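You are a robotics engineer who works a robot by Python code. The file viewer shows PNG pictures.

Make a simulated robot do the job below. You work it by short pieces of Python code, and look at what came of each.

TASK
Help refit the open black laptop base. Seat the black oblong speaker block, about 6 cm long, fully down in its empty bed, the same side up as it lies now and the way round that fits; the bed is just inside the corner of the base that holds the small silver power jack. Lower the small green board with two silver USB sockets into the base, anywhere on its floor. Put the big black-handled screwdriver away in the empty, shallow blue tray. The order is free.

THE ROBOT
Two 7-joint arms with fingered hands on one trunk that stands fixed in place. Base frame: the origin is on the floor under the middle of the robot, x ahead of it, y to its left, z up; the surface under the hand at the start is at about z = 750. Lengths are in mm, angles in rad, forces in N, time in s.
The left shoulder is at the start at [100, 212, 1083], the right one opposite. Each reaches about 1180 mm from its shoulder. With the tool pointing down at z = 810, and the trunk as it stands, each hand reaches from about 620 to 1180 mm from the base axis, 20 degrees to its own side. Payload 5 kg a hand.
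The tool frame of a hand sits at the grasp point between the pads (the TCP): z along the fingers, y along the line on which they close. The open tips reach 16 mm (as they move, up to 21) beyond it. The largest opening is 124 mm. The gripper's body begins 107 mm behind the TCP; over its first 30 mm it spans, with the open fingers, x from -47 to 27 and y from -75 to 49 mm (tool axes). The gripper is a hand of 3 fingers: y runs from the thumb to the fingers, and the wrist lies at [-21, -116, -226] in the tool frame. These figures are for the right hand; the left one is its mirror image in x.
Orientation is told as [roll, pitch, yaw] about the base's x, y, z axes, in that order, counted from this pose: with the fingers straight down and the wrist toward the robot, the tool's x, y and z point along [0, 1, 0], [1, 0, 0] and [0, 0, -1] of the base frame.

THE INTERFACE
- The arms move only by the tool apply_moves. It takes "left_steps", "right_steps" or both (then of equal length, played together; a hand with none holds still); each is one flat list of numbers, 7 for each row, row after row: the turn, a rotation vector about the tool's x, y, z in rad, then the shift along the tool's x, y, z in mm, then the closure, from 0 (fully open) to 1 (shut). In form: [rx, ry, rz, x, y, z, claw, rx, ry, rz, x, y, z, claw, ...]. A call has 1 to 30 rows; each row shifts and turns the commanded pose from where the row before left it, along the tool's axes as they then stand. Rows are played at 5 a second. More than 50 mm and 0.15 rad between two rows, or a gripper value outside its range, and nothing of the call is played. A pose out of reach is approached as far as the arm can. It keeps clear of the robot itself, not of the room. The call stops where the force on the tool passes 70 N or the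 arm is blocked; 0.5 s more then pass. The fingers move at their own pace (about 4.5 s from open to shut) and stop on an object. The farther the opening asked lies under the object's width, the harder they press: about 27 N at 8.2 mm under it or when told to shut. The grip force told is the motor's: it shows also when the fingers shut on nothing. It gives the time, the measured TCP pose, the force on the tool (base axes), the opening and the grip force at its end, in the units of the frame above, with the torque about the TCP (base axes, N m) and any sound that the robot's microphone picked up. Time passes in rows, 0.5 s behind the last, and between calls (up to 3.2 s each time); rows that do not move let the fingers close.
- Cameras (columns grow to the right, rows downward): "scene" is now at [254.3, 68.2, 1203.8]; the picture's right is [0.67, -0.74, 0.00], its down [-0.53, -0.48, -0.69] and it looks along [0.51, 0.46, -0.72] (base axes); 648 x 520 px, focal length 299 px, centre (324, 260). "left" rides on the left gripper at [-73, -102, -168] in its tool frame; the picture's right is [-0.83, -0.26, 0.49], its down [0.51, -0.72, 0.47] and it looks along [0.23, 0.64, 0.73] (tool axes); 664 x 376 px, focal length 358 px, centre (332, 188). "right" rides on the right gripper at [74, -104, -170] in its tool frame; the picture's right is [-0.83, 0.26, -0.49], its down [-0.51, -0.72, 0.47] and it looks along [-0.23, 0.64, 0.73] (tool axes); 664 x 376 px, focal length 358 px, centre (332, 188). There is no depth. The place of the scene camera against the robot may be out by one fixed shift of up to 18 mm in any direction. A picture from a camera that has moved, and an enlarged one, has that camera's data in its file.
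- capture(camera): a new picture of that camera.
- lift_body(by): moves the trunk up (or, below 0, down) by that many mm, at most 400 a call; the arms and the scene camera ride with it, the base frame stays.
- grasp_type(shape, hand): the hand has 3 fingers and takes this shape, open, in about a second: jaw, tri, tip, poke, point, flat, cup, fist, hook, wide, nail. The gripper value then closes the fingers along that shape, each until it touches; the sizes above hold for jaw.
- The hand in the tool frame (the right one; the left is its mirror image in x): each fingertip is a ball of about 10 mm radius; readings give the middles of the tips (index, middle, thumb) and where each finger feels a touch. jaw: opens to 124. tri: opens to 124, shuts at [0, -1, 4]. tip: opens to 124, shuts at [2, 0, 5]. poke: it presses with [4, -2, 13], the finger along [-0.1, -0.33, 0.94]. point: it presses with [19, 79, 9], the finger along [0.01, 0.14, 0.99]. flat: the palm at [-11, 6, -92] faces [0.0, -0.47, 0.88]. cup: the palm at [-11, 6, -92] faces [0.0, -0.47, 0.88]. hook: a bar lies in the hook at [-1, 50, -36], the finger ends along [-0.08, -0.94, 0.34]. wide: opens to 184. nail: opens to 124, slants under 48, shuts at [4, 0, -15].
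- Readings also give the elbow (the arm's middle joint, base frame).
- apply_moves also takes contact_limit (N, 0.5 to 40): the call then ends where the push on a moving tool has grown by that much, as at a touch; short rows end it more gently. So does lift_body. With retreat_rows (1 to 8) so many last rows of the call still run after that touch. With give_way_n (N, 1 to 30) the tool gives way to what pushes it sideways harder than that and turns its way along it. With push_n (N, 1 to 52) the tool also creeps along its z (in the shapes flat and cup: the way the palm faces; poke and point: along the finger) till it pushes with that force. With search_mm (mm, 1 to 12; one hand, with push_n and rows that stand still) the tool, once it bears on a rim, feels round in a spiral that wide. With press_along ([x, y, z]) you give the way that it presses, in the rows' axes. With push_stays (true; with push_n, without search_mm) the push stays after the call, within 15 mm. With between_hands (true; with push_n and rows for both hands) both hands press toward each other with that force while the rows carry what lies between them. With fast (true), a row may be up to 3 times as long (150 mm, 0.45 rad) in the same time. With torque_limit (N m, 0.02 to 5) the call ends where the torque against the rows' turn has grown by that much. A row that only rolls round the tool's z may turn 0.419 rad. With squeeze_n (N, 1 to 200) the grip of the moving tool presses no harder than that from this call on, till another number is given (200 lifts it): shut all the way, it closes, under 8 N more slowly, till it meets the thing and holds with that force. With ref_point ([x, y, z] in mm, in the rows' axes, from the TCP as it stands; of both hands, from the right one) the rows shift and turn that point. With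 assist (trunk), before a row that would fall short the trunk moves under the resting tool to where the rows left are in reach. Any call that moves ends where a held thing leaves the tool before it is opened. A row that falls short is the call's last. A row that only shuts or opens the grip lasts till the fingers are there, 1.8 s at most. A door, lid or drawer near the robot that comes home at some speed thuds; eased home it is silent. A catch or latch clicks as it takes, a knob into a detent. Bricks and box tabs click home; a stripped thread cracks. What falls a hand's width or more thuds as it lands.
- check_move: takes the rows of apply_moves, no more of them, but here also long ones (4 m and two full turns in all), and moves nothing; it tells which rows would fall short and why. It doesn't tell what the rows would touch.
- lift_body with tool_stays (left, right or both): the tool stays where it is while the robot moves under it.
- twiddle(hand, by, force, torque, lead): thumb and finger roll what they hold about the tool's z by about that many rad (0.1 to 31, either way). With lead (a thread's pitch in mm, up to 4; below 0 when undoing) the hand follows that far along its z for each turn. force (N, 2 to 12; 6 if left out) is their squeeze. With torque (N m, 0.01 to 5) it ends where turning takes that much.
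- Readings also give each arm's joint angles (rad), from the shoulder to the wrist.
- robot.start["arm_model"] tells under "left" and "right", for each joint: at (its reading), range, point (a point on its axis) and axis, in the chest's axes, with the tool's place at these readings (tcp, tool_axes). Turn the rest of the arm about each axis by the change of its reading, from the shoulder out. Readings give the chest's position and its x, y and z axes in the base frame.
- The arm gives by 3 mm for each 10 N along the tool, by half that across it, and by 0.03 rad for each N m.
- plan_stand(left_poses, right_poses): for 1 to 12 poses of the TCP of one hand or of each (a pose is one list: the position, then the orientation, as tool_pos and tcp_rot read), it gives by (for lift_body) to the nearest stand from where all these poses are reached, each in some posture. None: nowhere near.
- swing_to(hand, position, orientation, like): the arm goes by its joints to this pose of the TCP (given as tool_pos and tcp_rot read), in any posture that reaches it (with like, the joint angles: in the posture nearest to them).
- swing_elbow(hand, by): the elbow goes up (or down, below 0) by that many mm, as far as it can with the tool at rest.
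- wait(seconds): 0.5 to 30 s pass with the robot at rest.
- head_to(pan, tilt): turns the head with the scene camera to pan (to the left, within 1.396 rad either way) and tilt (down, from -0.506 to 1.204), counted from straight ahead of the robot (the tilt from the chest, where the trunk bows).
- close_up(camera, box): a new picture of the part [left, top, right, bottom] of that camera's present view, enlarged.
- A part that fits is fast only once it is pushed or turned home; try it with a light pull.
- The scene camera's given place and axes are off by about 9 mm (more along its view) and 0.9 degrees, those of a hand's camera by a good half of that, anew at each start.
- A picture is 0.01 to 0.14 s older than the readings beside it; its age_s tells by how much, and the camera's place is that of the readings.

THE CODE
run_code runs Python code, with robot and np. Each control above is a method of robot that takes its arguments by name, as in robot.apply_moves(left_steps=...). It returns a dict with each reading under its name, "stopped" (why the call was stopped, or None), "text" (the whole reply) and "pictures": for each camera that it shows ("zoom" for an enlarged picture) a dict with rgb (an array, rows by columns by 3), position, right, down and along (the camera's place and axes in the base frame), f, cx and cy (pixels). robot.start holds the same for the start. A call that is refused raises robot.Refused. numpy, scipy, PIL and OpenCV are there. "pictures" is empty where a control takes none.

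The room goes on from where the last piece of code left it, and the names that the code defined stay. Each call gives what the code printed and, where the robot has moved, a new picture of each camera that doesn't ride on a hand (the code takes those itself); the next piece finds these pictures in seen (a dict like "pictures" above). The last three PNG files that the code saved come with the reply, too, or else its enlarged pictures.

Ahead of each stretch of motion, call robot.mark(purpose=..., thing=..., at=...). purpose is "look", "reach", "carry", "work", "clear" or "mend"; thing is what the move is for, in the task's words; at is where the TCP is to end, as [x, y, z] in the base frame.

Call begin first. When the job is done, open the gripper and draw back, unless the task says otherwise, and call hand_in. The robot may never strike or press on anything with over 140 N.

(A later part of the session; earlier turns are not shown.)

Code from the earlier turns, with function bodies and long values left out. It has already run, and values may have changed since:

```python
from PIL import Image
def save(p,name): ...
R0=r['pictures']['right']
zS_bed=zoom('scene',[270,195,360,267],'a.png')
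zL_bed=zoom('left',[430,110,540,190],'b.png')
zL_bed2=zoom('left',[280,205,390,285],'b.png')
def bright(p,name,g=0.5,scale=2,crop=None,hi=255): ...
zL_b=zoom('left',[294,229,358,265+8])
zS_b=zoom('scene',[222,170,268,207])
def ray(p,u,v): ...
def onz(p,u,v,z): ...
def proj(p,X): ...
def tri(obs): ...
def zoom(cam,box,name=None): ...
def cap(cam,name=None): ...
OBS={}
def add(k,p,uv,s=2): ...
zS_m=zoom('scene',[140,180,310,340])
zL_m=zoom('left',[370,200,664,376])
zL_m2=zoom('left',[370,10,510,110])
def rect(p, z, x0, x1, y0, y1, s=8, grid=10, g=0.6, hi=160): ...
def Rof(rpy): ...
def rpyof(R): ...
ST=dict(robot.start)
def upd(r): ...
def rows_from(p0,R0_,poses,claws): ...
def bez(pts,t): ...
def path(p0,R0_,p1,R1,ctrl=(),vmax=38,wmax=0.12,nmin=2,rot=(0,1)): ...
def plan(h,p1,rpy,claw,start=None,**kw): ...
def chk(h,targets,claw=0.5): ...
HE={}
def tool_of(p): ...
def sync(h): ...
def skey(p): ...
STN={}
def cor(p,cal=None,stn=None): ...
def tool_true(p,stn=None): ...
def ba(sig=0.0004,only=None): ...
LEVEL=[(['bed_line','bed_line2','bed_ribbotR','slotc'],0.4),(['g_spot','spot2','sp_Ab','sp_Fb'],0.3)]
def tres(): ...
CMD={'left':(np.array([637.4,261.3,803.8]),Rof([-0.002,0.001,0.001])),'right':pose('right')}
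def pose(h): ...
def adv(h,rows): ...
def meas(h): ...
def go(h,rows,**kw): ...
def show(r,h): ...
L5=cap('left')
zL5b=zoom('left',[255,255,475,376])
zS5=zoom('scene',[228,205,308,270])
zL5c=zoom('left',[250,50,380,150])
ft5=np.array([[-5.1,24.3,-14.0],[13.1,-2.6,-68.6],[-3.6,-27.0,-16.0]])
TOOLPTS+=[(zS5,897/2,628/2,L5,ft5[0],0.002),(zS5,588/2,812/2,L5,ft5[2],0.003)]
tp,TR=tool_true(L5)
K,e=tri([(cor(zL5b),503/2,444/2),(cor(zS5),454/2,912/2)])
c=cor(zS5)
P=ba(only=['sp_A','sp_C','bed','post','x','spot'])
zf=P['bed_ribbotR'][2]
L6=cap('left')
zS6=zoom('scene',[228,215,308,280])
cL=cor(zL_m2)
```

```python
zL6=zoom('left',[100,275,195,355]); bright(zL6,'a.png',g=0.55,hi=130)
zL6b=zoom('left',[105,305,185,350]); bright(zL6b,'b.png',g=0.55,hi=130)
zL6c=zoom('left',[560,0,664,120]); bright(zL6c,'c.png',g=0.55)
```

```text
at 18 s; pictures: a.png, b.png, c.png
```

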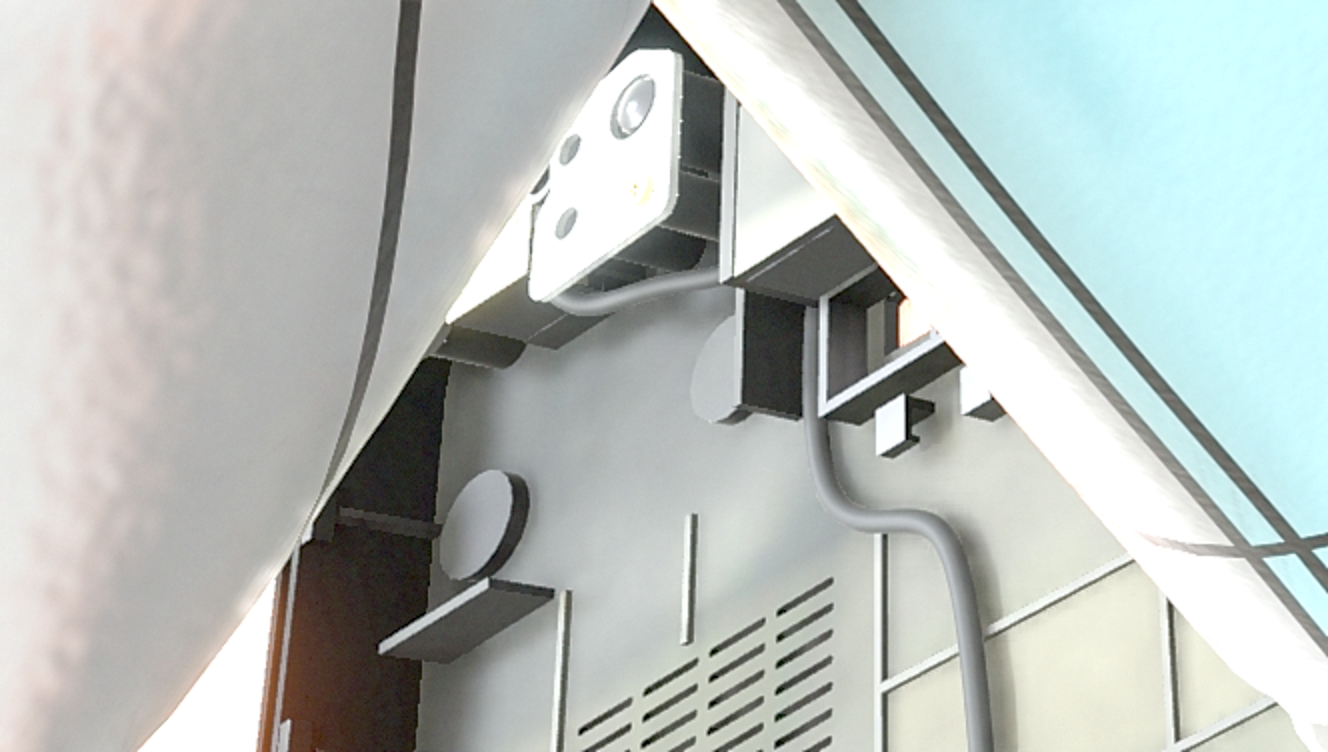

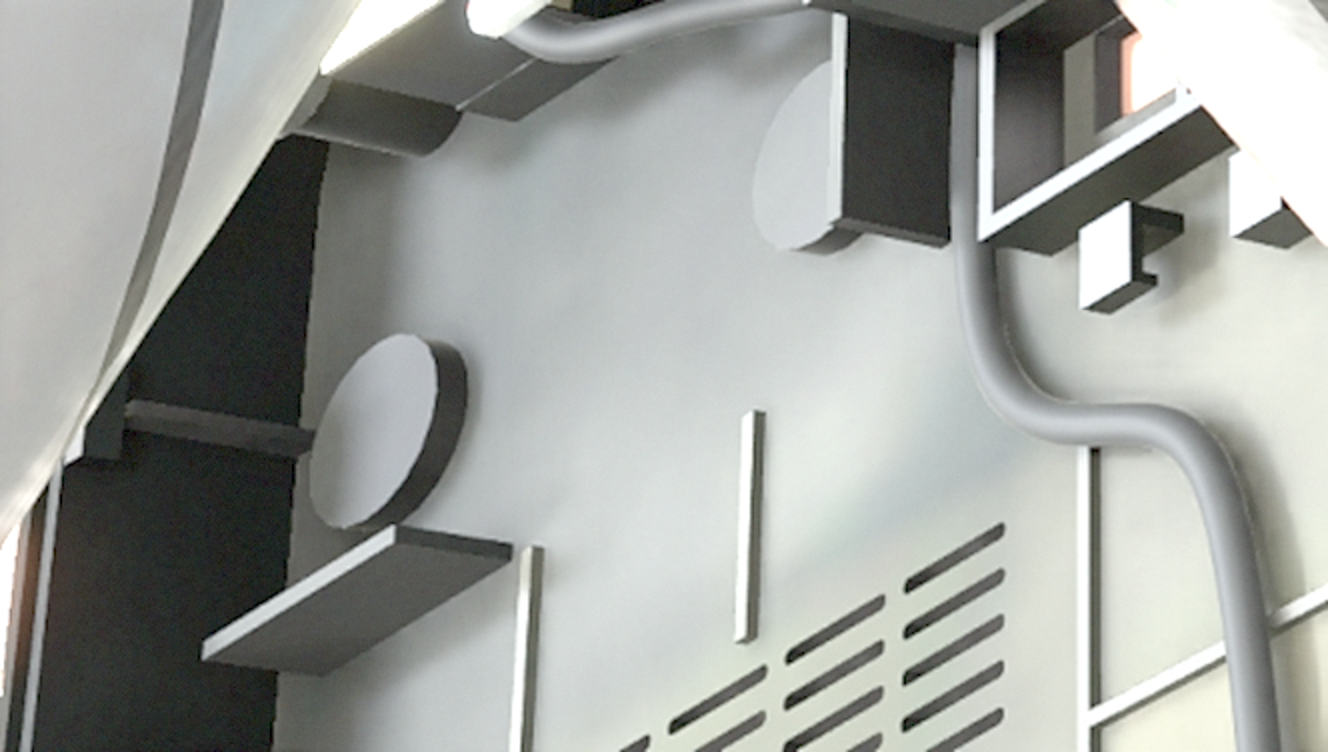

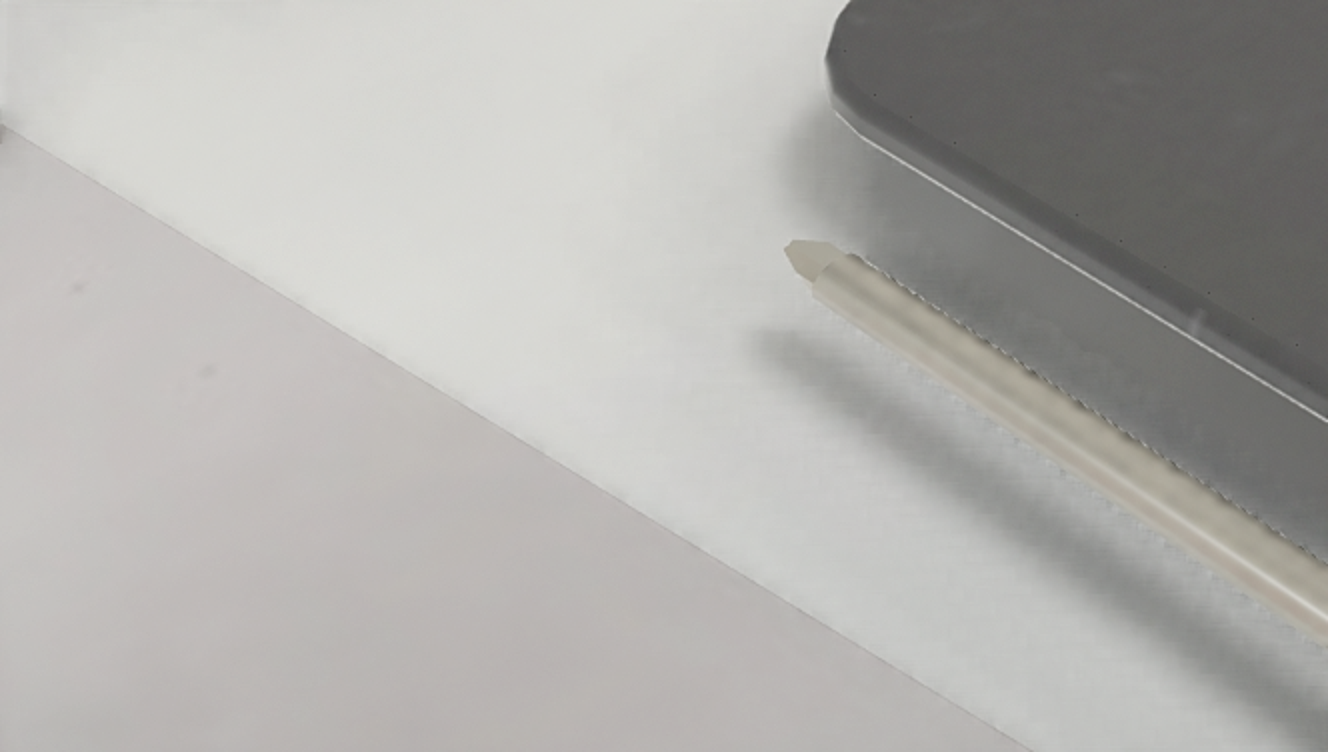

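```python
for k,uv in {'bed_ribtopR':(395,531),'bed_ribtopL':(203,650),'bed_ribbotR':(510,560),'bed_line':(751,412),'bed_line2':(743,638)}.items(): add(k,zL6b,uv)
add('bed_hole',zL6,(566,223));add('sd_tip',zL6c,(787,245));add('g_spot',zL6c,(208,371));add('spot2',zL6c,(78,288))
robot.mark(purpose='reach',thing='black oblong speaker block',at=[908,313,771])
r=upd(robot.grasp_type(shape='tip',hand='left')); show(r,'left')
rows=plan('left',[908.4,312.7,800],[0,0,-0.331],0.70,ctrl=[[700,385,900],[905,314,880]],vmax=36)
print(len(rows)//7)
r=go('left',rows,squeeze_n=8)
L7=cap('left');bright(L7,'a.png',g=0.7)
zL7=zoom('left',[270,200,410,320]); bright(zL7,'b.png',g=0.6)
R7=cap('right');bright(R7,'c.png',g=0.7)
```

```text
stopped: None t 18.6
  left_tool_pos [535.2, 443.1, 834.5]
  left_tcp_rot [0.005, 0.0, -0.001]
  left_ft_force [-0.1, 0.6, -0.7]
  left_torque [0.04, 0.03, -0.01]
  left_width 111.8
  left_gripper_force 0.1
  left_fingertips [[0.4, 66.7, 3.7], [12.9, -4.7, -56.7], [-1.6, -70.3, 2.3]]
  left_joint angles [-0.028, 1.244, 0.752, 2.386, 1.079, -1.26, 0.599]
  left_elbow [38.2, 674.9, 965.7]
16
stopped: None t 22.3
  left_tool_pos [907.2, 312.2, 799.4]
  left_tcp_rot [0.004, 0.0, -0.333]
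  left_ft_force [-0.3, -0.3, -0.5]
  left_torque [-0.05, -0.02, 0.02]
  left_width 35.6
  left_gripper_force 0.0
  left_fingertips [[-0.8, 28.1, 5.8], [12.9, -4.7, -56.7], [0.3, -28.8, 4.1]]
  left_joint angles [-0.541, 2.337, 0.813, 1.492, 1.688, -0.524, 0.33]
  left_elbow [433.3, 537.8, 1196.5]
 cmd [908.4 312.7 800. ] [0.0, 0.0, -0.331] cam [907.13 312.06 800.95] [0.0009, 0.0021, -0.3318]
at 22 s; pictures: scene, a.png, b.png, c.png
```

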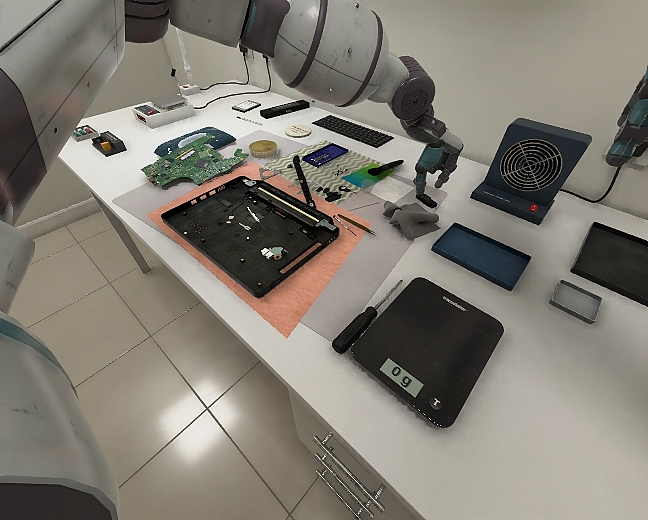

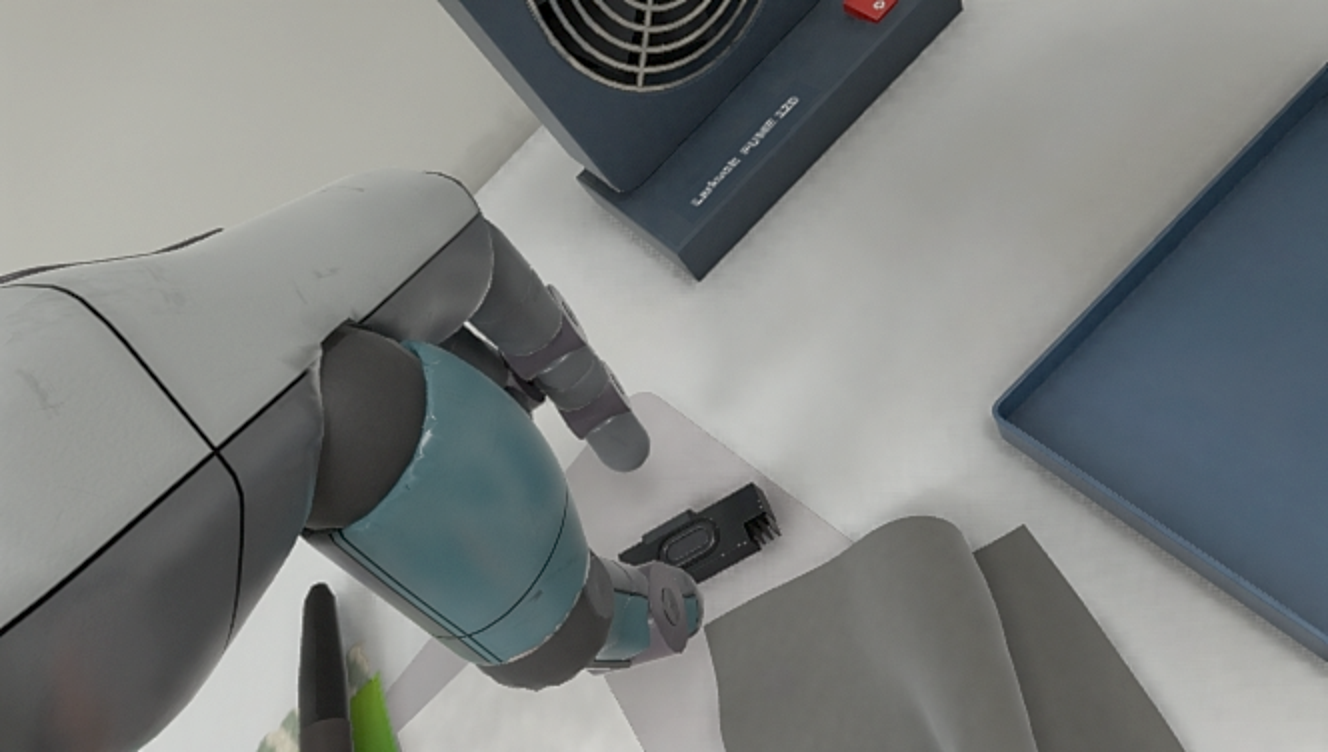

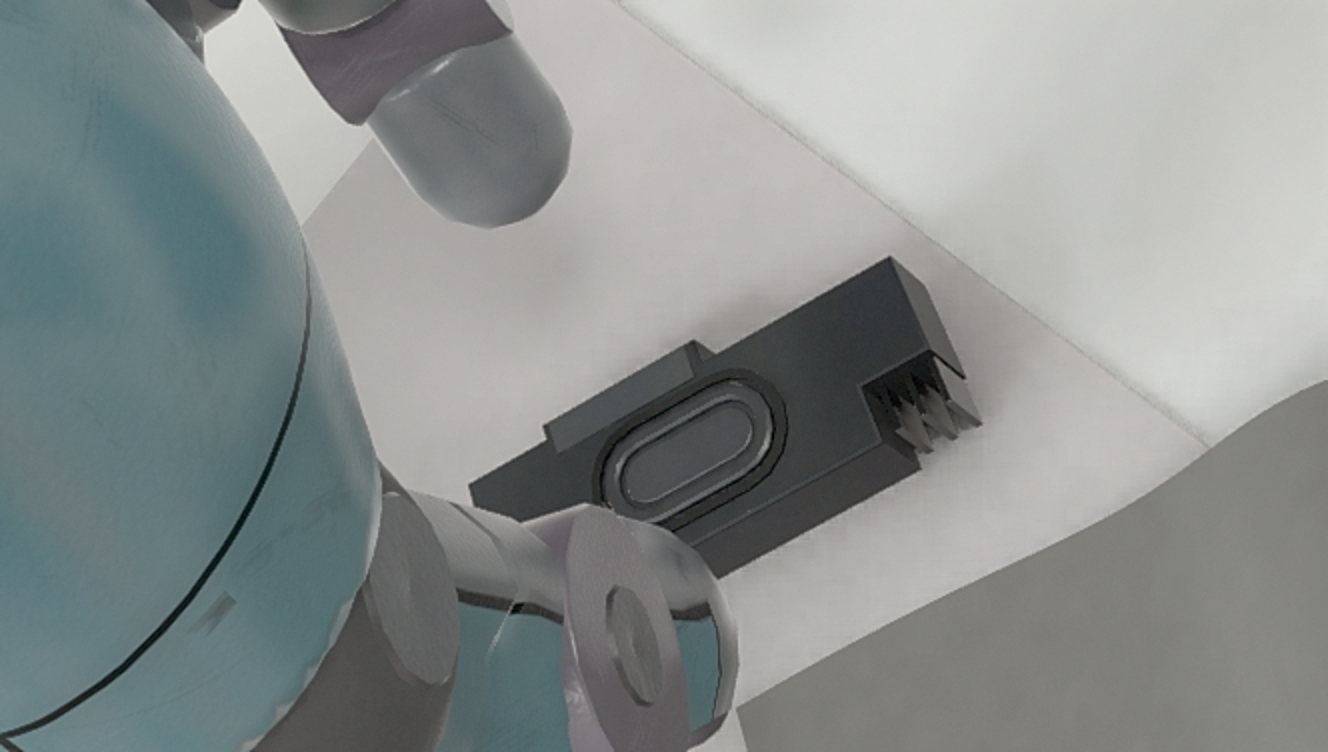

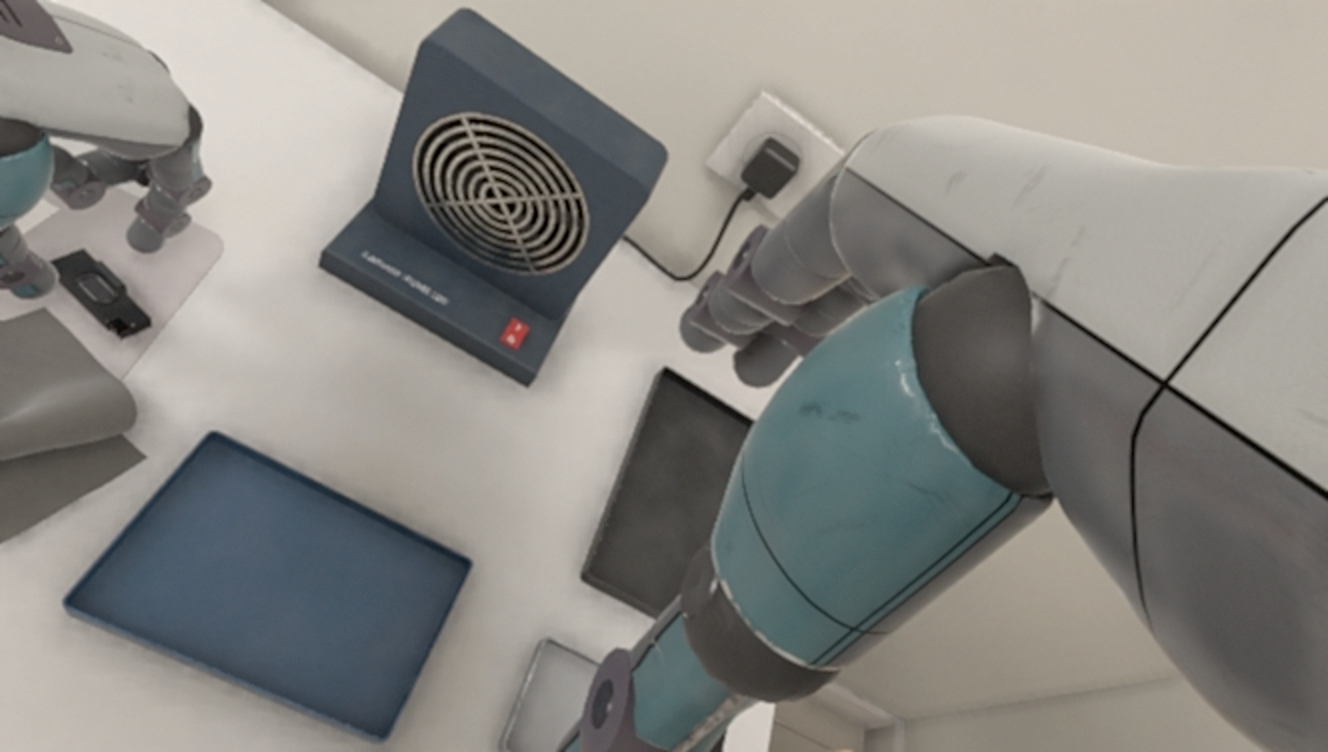

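```python
for k,uv in {'sp_B':(469,484),'sp_C':(891,256),'sp_D':(929,349),'sp_E':(860,386),'sp_F':(882,441),'sp_Fb':(921,468),'sp_b1':(543,426),'sp_b2':(695,339),'sp_cloth':(736,707)}.items(): add(k,zL7,uv)
add('cl2',L7,(1025,525))
zR7=zoom('right',[0,85,125,175]); bright(zR7,'a.png',g=0.6)
zS7=zoom('scene',[400,155,470,212]); bright(zS7,'b.png',g=0.6)
ft7=np.array(ST['left_fingertips'])
```

```text
at 22 s; pictures: a.png, b.png
```

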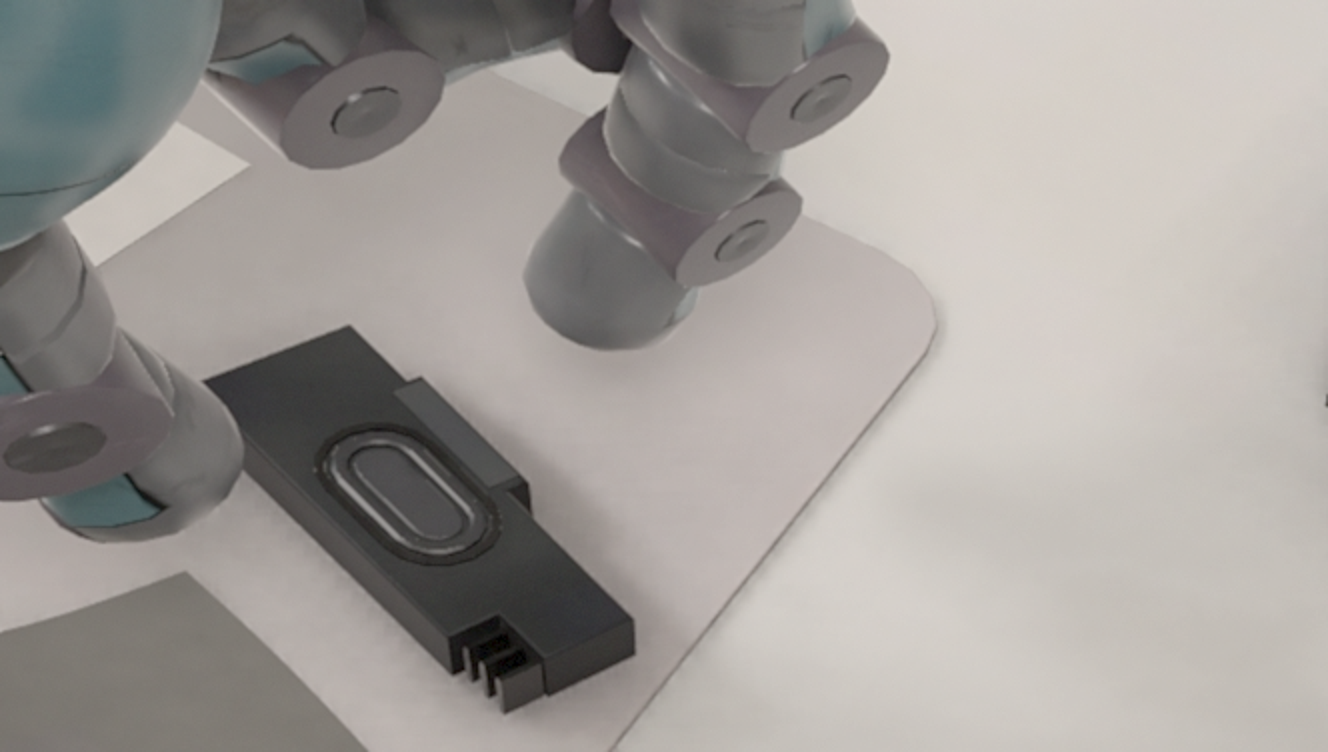

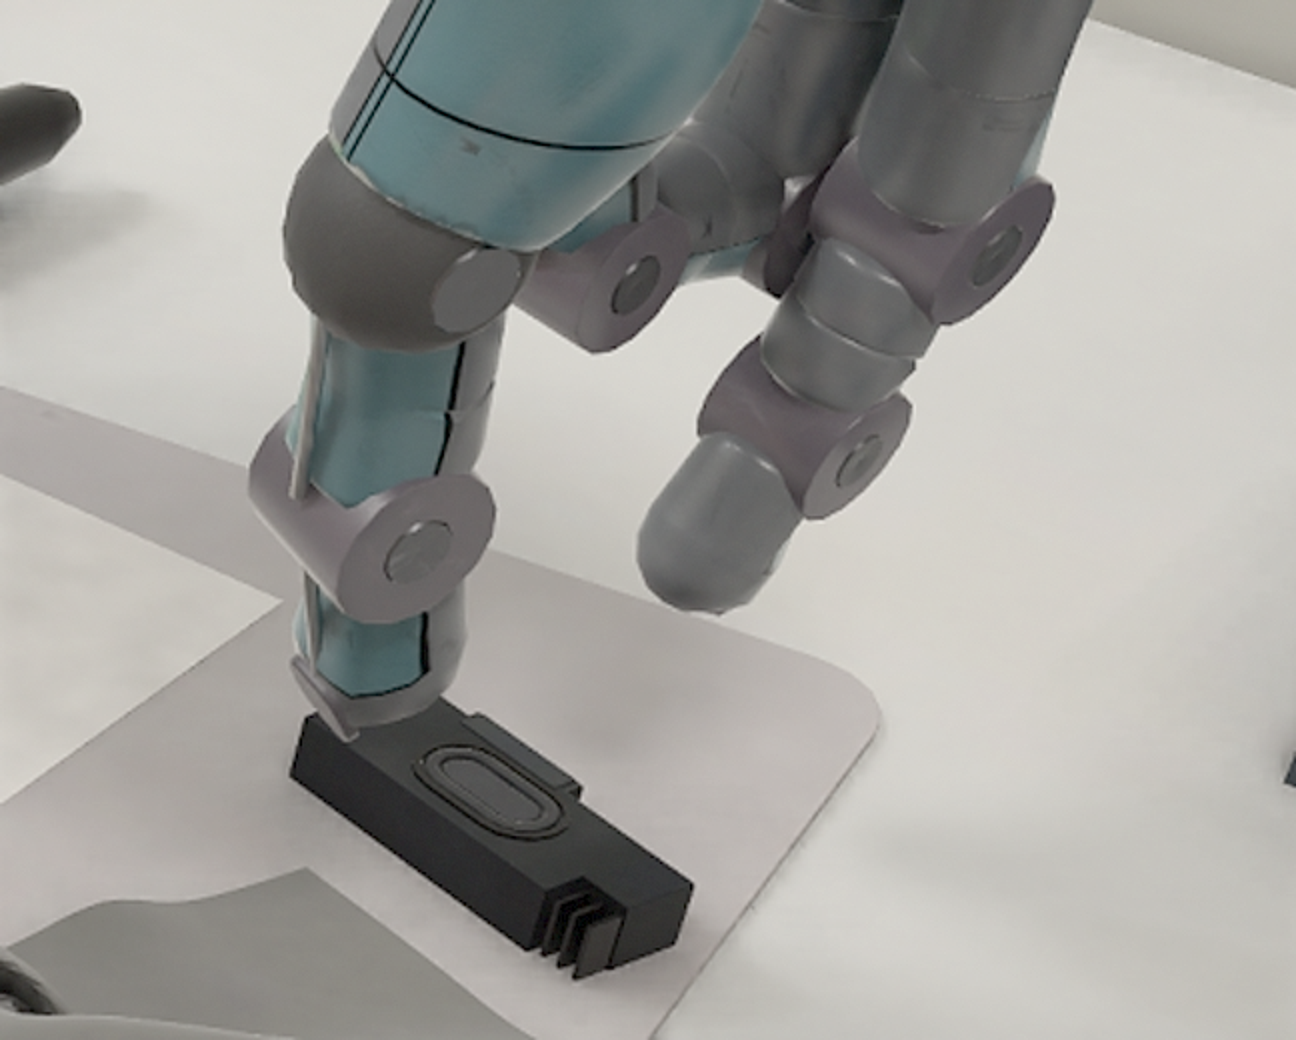

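```python
def skey(p): return (p['cam'],)+tuple(np.round(p['position'],1))
STN.clear()
add('k7i',zR7,(742,240));add('k7i',zS7,(860,463))
add('k7t',zR7,(53,447));add('k7t',zS7,(418,551));add('k7t',zL7,(636,646))
add('k7p',zR7,(821,98));add('k7p',zS7,(997,256))
for k,uv in {'sp_B':(349,325),'sp_C':(634,618),'sp_F':(448,637),'sp_cloth':(186,572)}.items(): add(k,zR7,uv)
for k,uv in {'sp_A':(305,717),'sp_Ab':(289,775),'sp_C':(694,885),'sp_Fb':(527,950),'sp_cloth':(307,867)}.items(): add(k,zS7,uv)
TOOLPTS+=[(zS7,708/2,545/2,L7,ft7[0],0.001),(zS7,382/2,648/2,L7,ft7[2],0.0015),(zR7,610/2,279/2,L7,ft7[0],0.0015),(zR7,140/2,457/2,L7,ft7[2],0.002),(zL7,482/2,139/2,L7,ft7[0],0.003)]
P=ba(only=['sp_','bed','k7','spot']);tres()
tp,TR=tool_true(L7);print(tp,rpyof(TR))
for k in ['sp_A','sp_B','sp_C','sp_D','sp_E','sp_F','sp_b1','sp_b2','sp_Ab','sp_Fb','k7i','k7t','k7p','sp_cloth']: print(k,TR.T@(P[k]-tp))
c=cor(zS7)
for uv in [(352,739),(295,660)]:
    o,d=ray(c,uv[0]/2,uv[1]/2);o=TR.T@(o-tp);d=TR.T@d
    print('nail',[o+d*(x-o[0])/d[0] for x in(-5,0,5)])
```

```text
cost 151.0389286013031 279 max 3.225116468329298
scene [-4.15  0.07  4.82] [ 0.16  0.09 -0.35] sd [1.17 0.96 1.05] [0.09 0.1  0.09]
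left [  2.05  -3.3  -16.13] [-0.76  0.55  0.01] sd [0.46 0.49 0.73] [0.1  0.09 0.1 ]
right [-0.14  4.1  -0.41] [-0.16 -0.01 -0.21] sd [1.21 1.41 1.24] [0.14 0.14 0.13]
left [ 338.4  508.9 1204.7] [-0.17 -0.02 -0.15] [-0.   -0.   -0.03]
left [411.6 375.4 923.2] [-1.22 -0.86 -0.21] [ 0.02 -0.03 -0.01]
left [ 432.8  369.6 1002. ] [0.7  1.93 0.42] [-0.03  0.02  0.04]
left [529.4 188.9 922.9] [-0.04 -0.49 -0.  ] [ 0.01 -0.    0.  ]
left [535.4 189.2 971.8] [-0.01 -0.33  0.59] [-0.02 -0.02  0.02]
left [786.6 276.1 967.3] [ 0.53 -0.04 -0.47] [ 0.01  0.04 -0.02]
right [ 695.8  113.3 1207.4] [ 0.06 -0.11 -0.33] [-0.02  0.   -0.02]
right [ 695.8  113.6 1207.4] [-0.07  0.35  0.32] [ 0.01 -0.01  0.02]
scene [ 254.1   68.2 1204.1] [0.01 0.03 0.  ] [-0.  0. -0.]
scene [ 254.2   68.2 1204.1] [ 0.01 -0.02 -0.01] [ 0.  0. -0.]
scene [ 254.2   68.6 1204.6] [ 0.01  0.01 -0.01] [-0. -0.  0.]
scene [ 254.3   68.2 1203.8] [-0.04  0.03  0.03] [ 0. -0.  0.]
scene [ 254.5   68.3 1204. ] [ 0.   -0.05 -0.  ] [ 0.01  0.   -0.  ]
bed_pad1 [614.16 717.53 760.83] [0.0, 0.0] [0.95 0.94 0.98]
bed_boss [637.1  717.16 771.42] [0.02, 0.02] [0.97 0.93 0.97]
bed_ribtopR [602.02 706.23 766.62] [0.2, 0.18, 0.05] [0.86 0.89 0.84]
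bed_ribtopL [601.33 723.21 766.99] [0.07, 0.04, 0.11] [0.88 0.92 0.85]
bed_ribbotR [601.37 706.05 758.72] [0.06, 0.12, 0.18] [0.87 0.89 0.85]
bed_screw [631.93 673.98 775.96] [0.08, 0.08] [0.89 0.84 0.9 ]
bed_hole [634.2  686.75 774.86] [0.15, 0.07, 0.2] [0.86 0.85 0.82]
bed_line [601.2  683.38 759.35] [0.06, 0.09, 0.14] [0.83 0.83 0.77]
bed_line2 [586.99 683.3  759.26] [0.02, 0.09, 0.08] [0.82 0.84 0.77]
sp_A [906.25 340.43 763.27] [0.08, 0.22, 0.22, 0.09] [0.81 0.64 0.81]
sp_B [925.6  334.15 763.22] [0.07, 0.02, 0.04, 0.03, 0.09] [0.83 0.65 0.82]
sp_C [906.67 280.24 763.09] [0.05, 0.13, 0.1, 0.08, 0.09, 0.07, 0.05] [0.79 0.62 0.81]
sp_D [895.16 284.3  763.12] [0.06, 0.24, 0.09, 0.07, 0.07] [0.78 0.61 0.8 ]
sp_E [897.83 292.4  763.39] [0.07, 0.06, 0.19, 0.11] [0.79 0.62 0.82]
sp_F [891.39 294.61 763.26] [0.05, 0.17, 0.17, 0.13, 0.06] [0.78 0.61 0.81]
sp_Ab [906.25 340.65 753.29] [0.05, 0.05, 0.08, 0.07] [0.82 0.64 0.79]
sp_Fb [891.2  294.48 753.27] [0.03, 0.08, 0.14, 0.21, 0.03, 0.18] [0.78 0.61 0.79]
sp_b1 [923.91 322.94 763.15] [0.1, 0.06, 0.02, 0.08] [0.84 0.65 0.83]
sp_b2 [917.35 302.93 763.09] [0.01, 0.09, 0.08, 0.07, 0.06] [0.82 0.64 0.82]
sp_cloth [886.39 326.58 754.37] [0.09, 0.08, 0.05, 0.12, 0.1, 0.16] [0.78 0.61 0.8 ]
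t_fl [862.83 213.96 764.06] [0.37, 0.73, 0.6] [1.01 0.63 0.95]
spot2 [708.52 266.68 753.11] [0.07, 0.11, 0.03, 0.06] [0.63 0.53 0.75]
k7i [939.35 287.66 811.17] [0.11, 0.11] [0.93 0.7  0.93]
k7t [863.29 313.92 821.28] [0.19, 0.06, 0.18] [0.76 0.6  0.81]
k7p [944.6  280.92 842.  ] [0.04, 0.04] [0.96 0.71 0.91]
left [ -1.9  35.1 -12. ] [-0.05  0.24]
left [ -1.9 -35.9 -12.8] [-0.14 -0.49]
scene [ -1.9  35.1 -12. ] [ 0.77 -1.13]
scene [ -1.9 -35.9 -12.8] [-1.68  1.23]
scene [ -0.2 -71.9   1.7] [ 0.34 -0.84]
scene [-9.1 70.7  4.3] [-0.48  0.43]
left [16.3 71.   4.8] [0.08 0.69]
left [-9.1 70.7  4.3] [ 0.91 -0.44]
scene [ -1.9  35.1 -12. ] [ 0.12 -0.26]
scene [ -1.9 -35.9 -12.8] [-0.29 -0.72]
scene [ -5.1  24.3 -14. ] [ 0.61 -0.05]
scene [ -3.6 -27.  -16. ] [0.13 0.31]
scene [-0.8 28.1  5.8] [-0.08  0.37]
scene [  0.3 -28.8   4.1] [ 0.67 -0.93]
right [-0.8 28.1  5.8] [-0.17  0.73]
right [  0.3 -28.8   4.1] [-0.49 -1.27]
left [-0.8 28.1  5.8] [0.71 0.42]
[906.48 311.51 800.97] [ 0.    0.   -0.33]
sp_A [27.26 -9.56 37.71]
sp_B [27.63 10.78 37.72]
sp_C [-29.51  10.45  37.85]
sp_D [-29.42  -1.76  37.85]
sp_E [-20.89  -1.87  37.57]
sp_F [-20.9   -8.67  37.73]
sp_b1 [16.48 12.83 37.79]
sp_b2 [-4.57 13.16 37.85]
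sp_Ab [27.47 -9.6  47.7 ]
sp_Fb [-21.09  -8.79  47.71]
k7i [-11.84  38.82 -10.29]
k7t [-11.79 -41.67 -20.22]
k7p [-16.5   45.91 -41.14]
sp_cloth [  7.7  -23.8   46.65]
nail [array([ -5.  , -36.5 ,  13.96]), array([  0.  , -30.67,  18.73]), array([  5.  , -24.84,  23.51])]
nail [array([ -5.  , -51.32,  -2.84]), array([  0.  , -45.66,   1.74]), array([  5.  , -40.01,   6.32])]
at 22 s; pictures: none, as the robot has not moved
```

```python
p0,Rc=pose('left')
tgt=p0+Rc@np.array([1.0,2.3,29.0])
rows=plan('left',tgt,rpyof(Rc),0.70,ctrl=[p0+Rc@np.array([1.0,2.3,10])],vmax=10)
r=go('left',rows)
L8=cap('left')
zL8=zoom('left',[255,180,395,300]); bright(zL8,'a.png',g=0.6)
zR8=zoom('right',[0,105,110,180]); bright(zR8,'b.png',g=0.6)
zS8=zoom('scene',[400,172,456,217]); bright(zS8,'c.png',g=0.6)
print({k:proj(cor(zL8),P[k])*2 for k in ['sp_C','sp_D','sp_E','sp_F','sp_Fb']})
```

```text
stopped: None t 23.6
  left_tool_pos [911.3, 313.4, 770.5]
  left_tcp_rot [0.006, 0.002, -0.333]
  left_ft_force [-0.4, 0.5, 0.3]
  left_torque [-0.02, -0.05, 0.02]
  left_width 35.6
  left_gripper_force 0.0
  left_fingertips [[-0.8, 28.1, 5.8], [12.9, -4.7, -56.7], [0.3, -28.8, 4.1]]
  left_joint angles [-0.585, 2.353, 0.805, 1.466, 1.676, -0.483, 0.335]
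  left_elbow [439.2, 533.5, 1184.5]
 cmd [910.9 312.9 771. ] [0.0, 0.0, -0.331] cam [910.58 310.98 771.09] [0.0, 0.004, -0.3346]
{'sp_C': array([886.91, 305.03]), 'sp_D': array([926.97, 406.84]), 'sp_E': array([851.37, 448.3 ]), 'sp_F': array([874.45, 508.8 ]), 'sp_Fb': array([920.26, 540.07])}
at 24 s; pictures: scene, a.png, b.png, c.png
```

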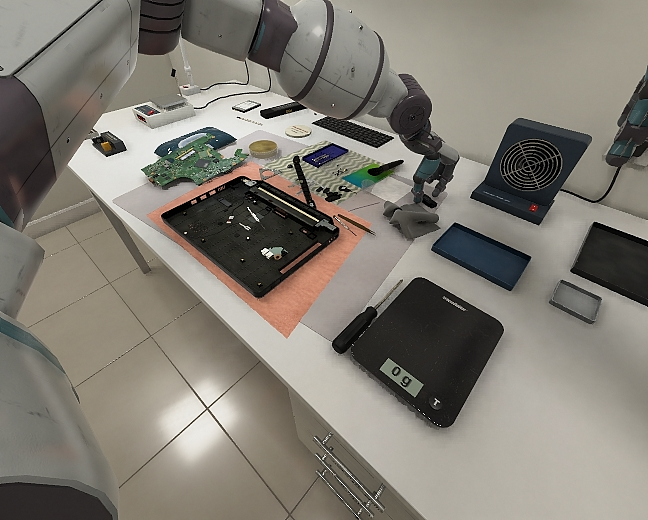

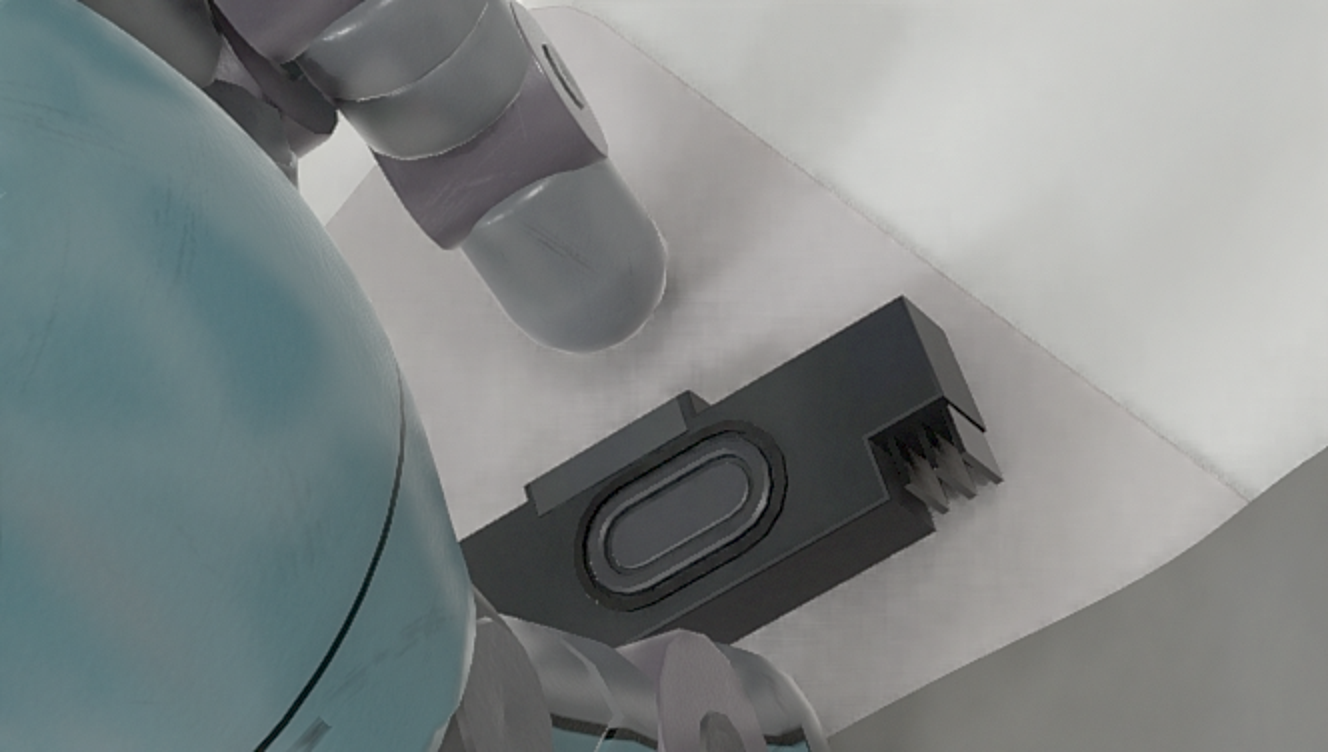

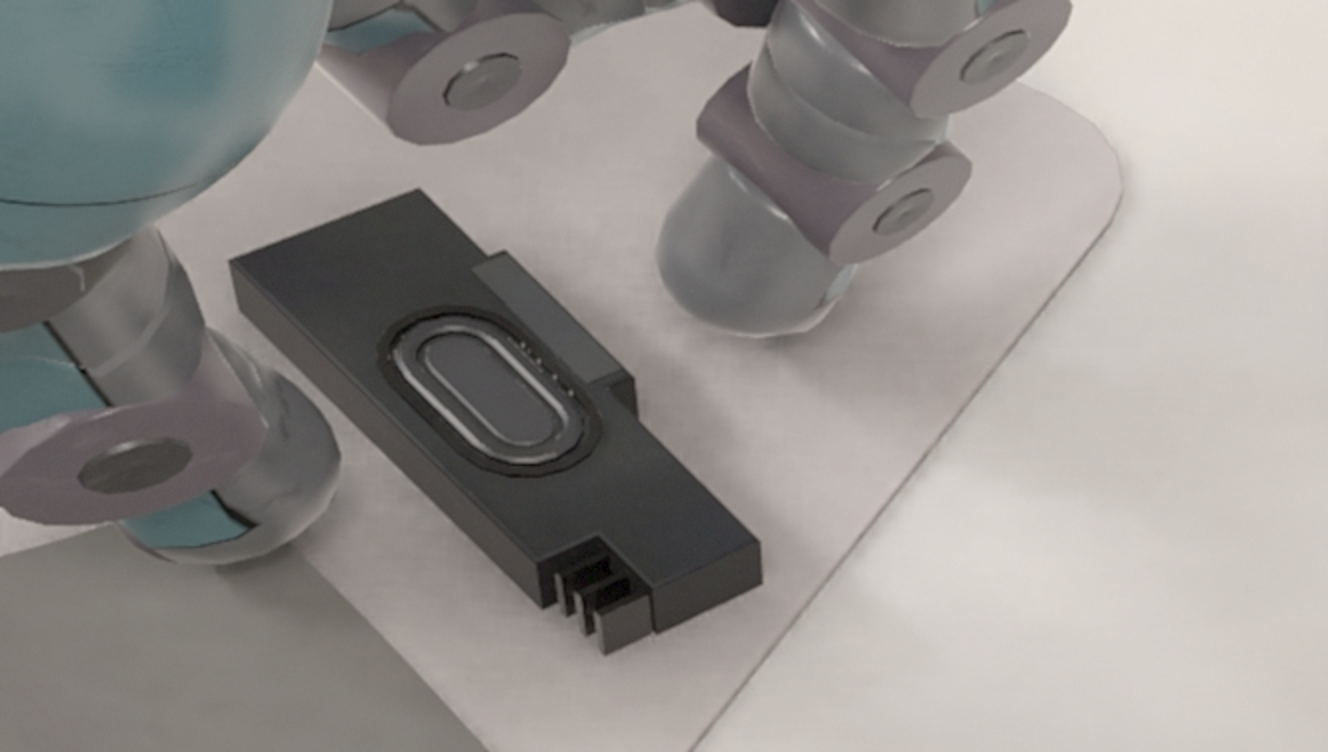

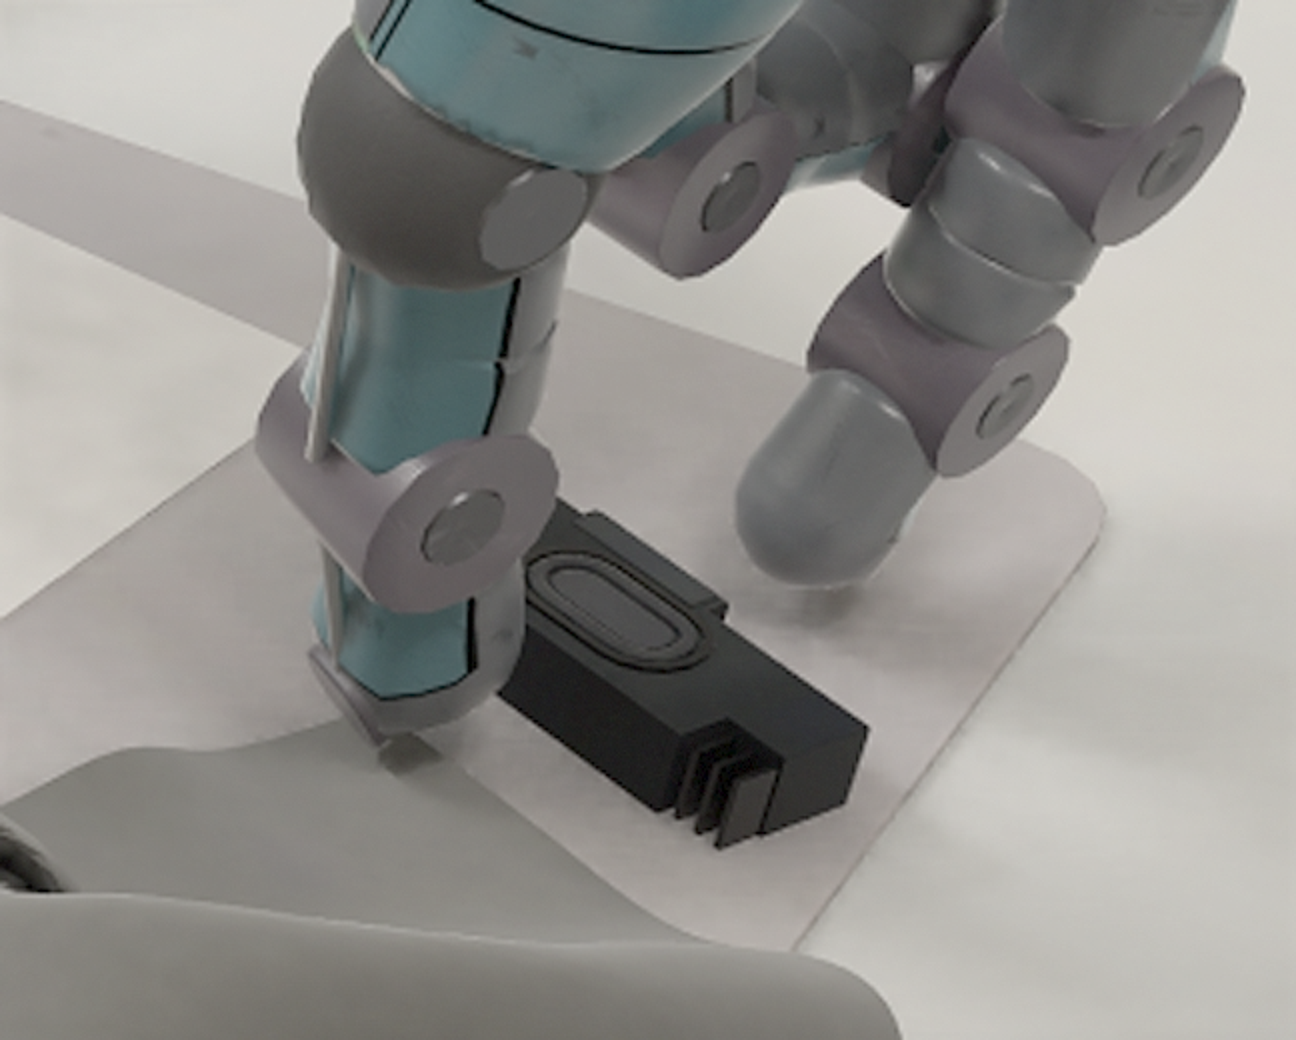

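```python
tp7,TR7=tool_true(L7)
KT={k:TR7.T@(P[k]-tp7) for k in['k7i','k7t','k7p']}
tp,TR=tool_of(L8)
for k,a,b in [('k7i',(904,211),(1007,407)),('k7t',(135,465),(463,528)),('k7p',(995,58),(1175,165))]:
    X,e=tri([(cor(zR8),a[0]/2,a[1]/2),(cor(zS8),b[0]/2,b[1]/2)]);print(k,X-TR@KT[k],e)
print(tri([(cor(zR8),760/2,542/2),(cor(zS8),869/2,726/2)]),P['sp_C'])
for k,uv in {'sp_C':(903,295),'sp_D':(943,396),'sp_E':(866,438),'sp_F':(889,498),'sp_Fb':(935,530),'sp_b1':(525,486),'sp_b2':(689,390)}.items(): add(k,zL8,uv)
P=ba(only=['sp_C'])
tp,TR=tool_true(L8);print(tp,rpyof(TR))
for k in ['sp_A','sp_B','sp_C','sp_F','sp_b1','sp_b2','sp_Fb']: print(k,TR.T@(P[k]-tp))
```

```text
k7i [910.38 312.52 772.64] [0.13, 0.13]
k7t [910.93 312.65 771.65] [0.16, 0.16]
k7p [910.4  312.36 772.2 ] [0.22, 0.22]
(array([906.22, 279.88, 763.84]), [0.13, 0.13]) [906.67 280.24 763.09]
cost 159.56915329833768 293 max 3.247443642037198
scene [-4.6   0.19  4.56] [ 0.16  0.13 -0.29] sd [1.12 0.96 1.01] [0.09 0.09 0.09]
left [  1.97  -3.19 -16.24] [-0.74  0.58  0.06] sd [0.46 0.47 0.72] [0.09 0.09 0.1 ]
right [ 0.1   4.32 -0.49] [-0.23  0.02 -0.16] sd [1.2  1.41 1.21] [0.14 0.14 0.13]
left [ 338.4  508.9 1204.7] [-0.24 -0.14 -0.05] [ 0.   -0.01 -0.03]
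left [411.6 375.4 923.2] [-1.15 -0.86 -0.14] [ 0.02 -0.03 -0.01]
left [ 432.8  369.6 1002. ] [0.78 1.91 0.5 ] [-0.03  0.02  0.04]
left [529.4 188.9 922.9] [ 0.25 -0.45 -0.04] [0.01 0.   0.  ]
left [535.4 189.2 971.8] [ 0.26 -0.29  0.52] [-0.01 -0.01  0.02]
left [786.6 276.1 967.3] [ 0.93 -0.35 -0.3 ] [ 0.02  0.06 -0.02]
left [790.3 275.4 937.7] [-0.97  0.49 -0.42] [-0.02 -0.03 -0.02]
right [ 695.8  113.3 1207.4] [ 0.08 -0.11 -0.34] [-0.02  0.01 -0.02]
right [ 695.8  113.6 1207.4] [-0.07  0.36  0.33] [ 0.01 -0.    0.02]
scene [ 254.1   68.2 1204.1] [0.02 0.03 0.  ] [-0.  0. -0.]
scene [ 254.2   68.2 1204.1] [ 0.01 -0.02 -0.01] [ 0.  0. -0.]
scene [ 254.2   68.6 1204.6] [ 0.01  0.01 -0.01] [-0. -0.  0.]
scene [ 254.3   68.2 1203.8] [-0.05  0.03  0.03] [ 0. -0.  0.]
scene [ 254.5   68.3 1204. ] [ 0.   -0.05 -0.  ] [ 0.01  0.   -0.  ]
sp_C [906.65 279.65 762.89] [0.07, 0.12, 0.12, 0.08, 0.08, 0.06, 0.06, 0.09] [0.73 0.55 0.77]
t_fl [862.72 213.42 763.86] [0.37, 0.72, 0.6] [0.97 0.56 0.92]
[910.55 312.14 771.68] [ 0.    0.   -0.33]
sp_A [ 24.84 -13.03   8.68]
sp_B [25.21  7.31  8.66]
sp_C [-31.98   7.     8.75]
sp_F [-23.3  -12.1    8.69]
sp_b1 [14.    9.39  8.7 ]
sp_b2 [-7.02  9.72  8.76]
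sp_Fb [-23.51 -12.23  18.67]
at 24 s; pictures: none, as the robot has not moved
```

```python
r=go('left',[0,0,0,-1.0,-1.0,0,1.0]+[0,0,0,0,0,0,1.0]*4,squeeze_n=8)
L9=cap('left')
zL9=zoom('left',[255,180,395,300]); bright(zL9,'a.png',g=0.6)
zR9=zoom('right',[0,105,110,180]); bright(zR9,'b.png',g=0.6)
zS9=zoom('scene',[400,172,456,217]); bright(zS9,'c.png',g=0.6)
```

```text
stopped: None t 25.0
  left_tool_pos [910.8, 311.4, 771.5]
  left_tcp_rot [0.004, 0.002, -0.333]
  left_ft_force [0.5, 0.0, 0.3]
  left_mean force [-0.12, -0.11, 0.52]
  left_torque [-0.02, 0.03, -0.01]
  left_width 17.0
  left_gripper_force 5.3
  left_fingertips [[-2.0, 18.1, 5.0], [11.7, -5.1, -61.1], [0.0, -17.9, 4.3]]
  left_touch [[-1.8, 11.1, 7.7], None, [0.8, -11.3, 8.1]]
  left_joint angles [-0.583, 2.353, 0.803, 1.47, 1.672, -0.483, 0.34]
  left_elbow [440.0, 534.1, 1179.4]
 cmd [909.63 312.28 771.  ] [0.0, 0.0, -0.331] cam [909.94 311.73 771.05] [0.0009, 0.0021, -0.3319]
at 25 s; pictures: scene, a.png, b.png, c.png
```

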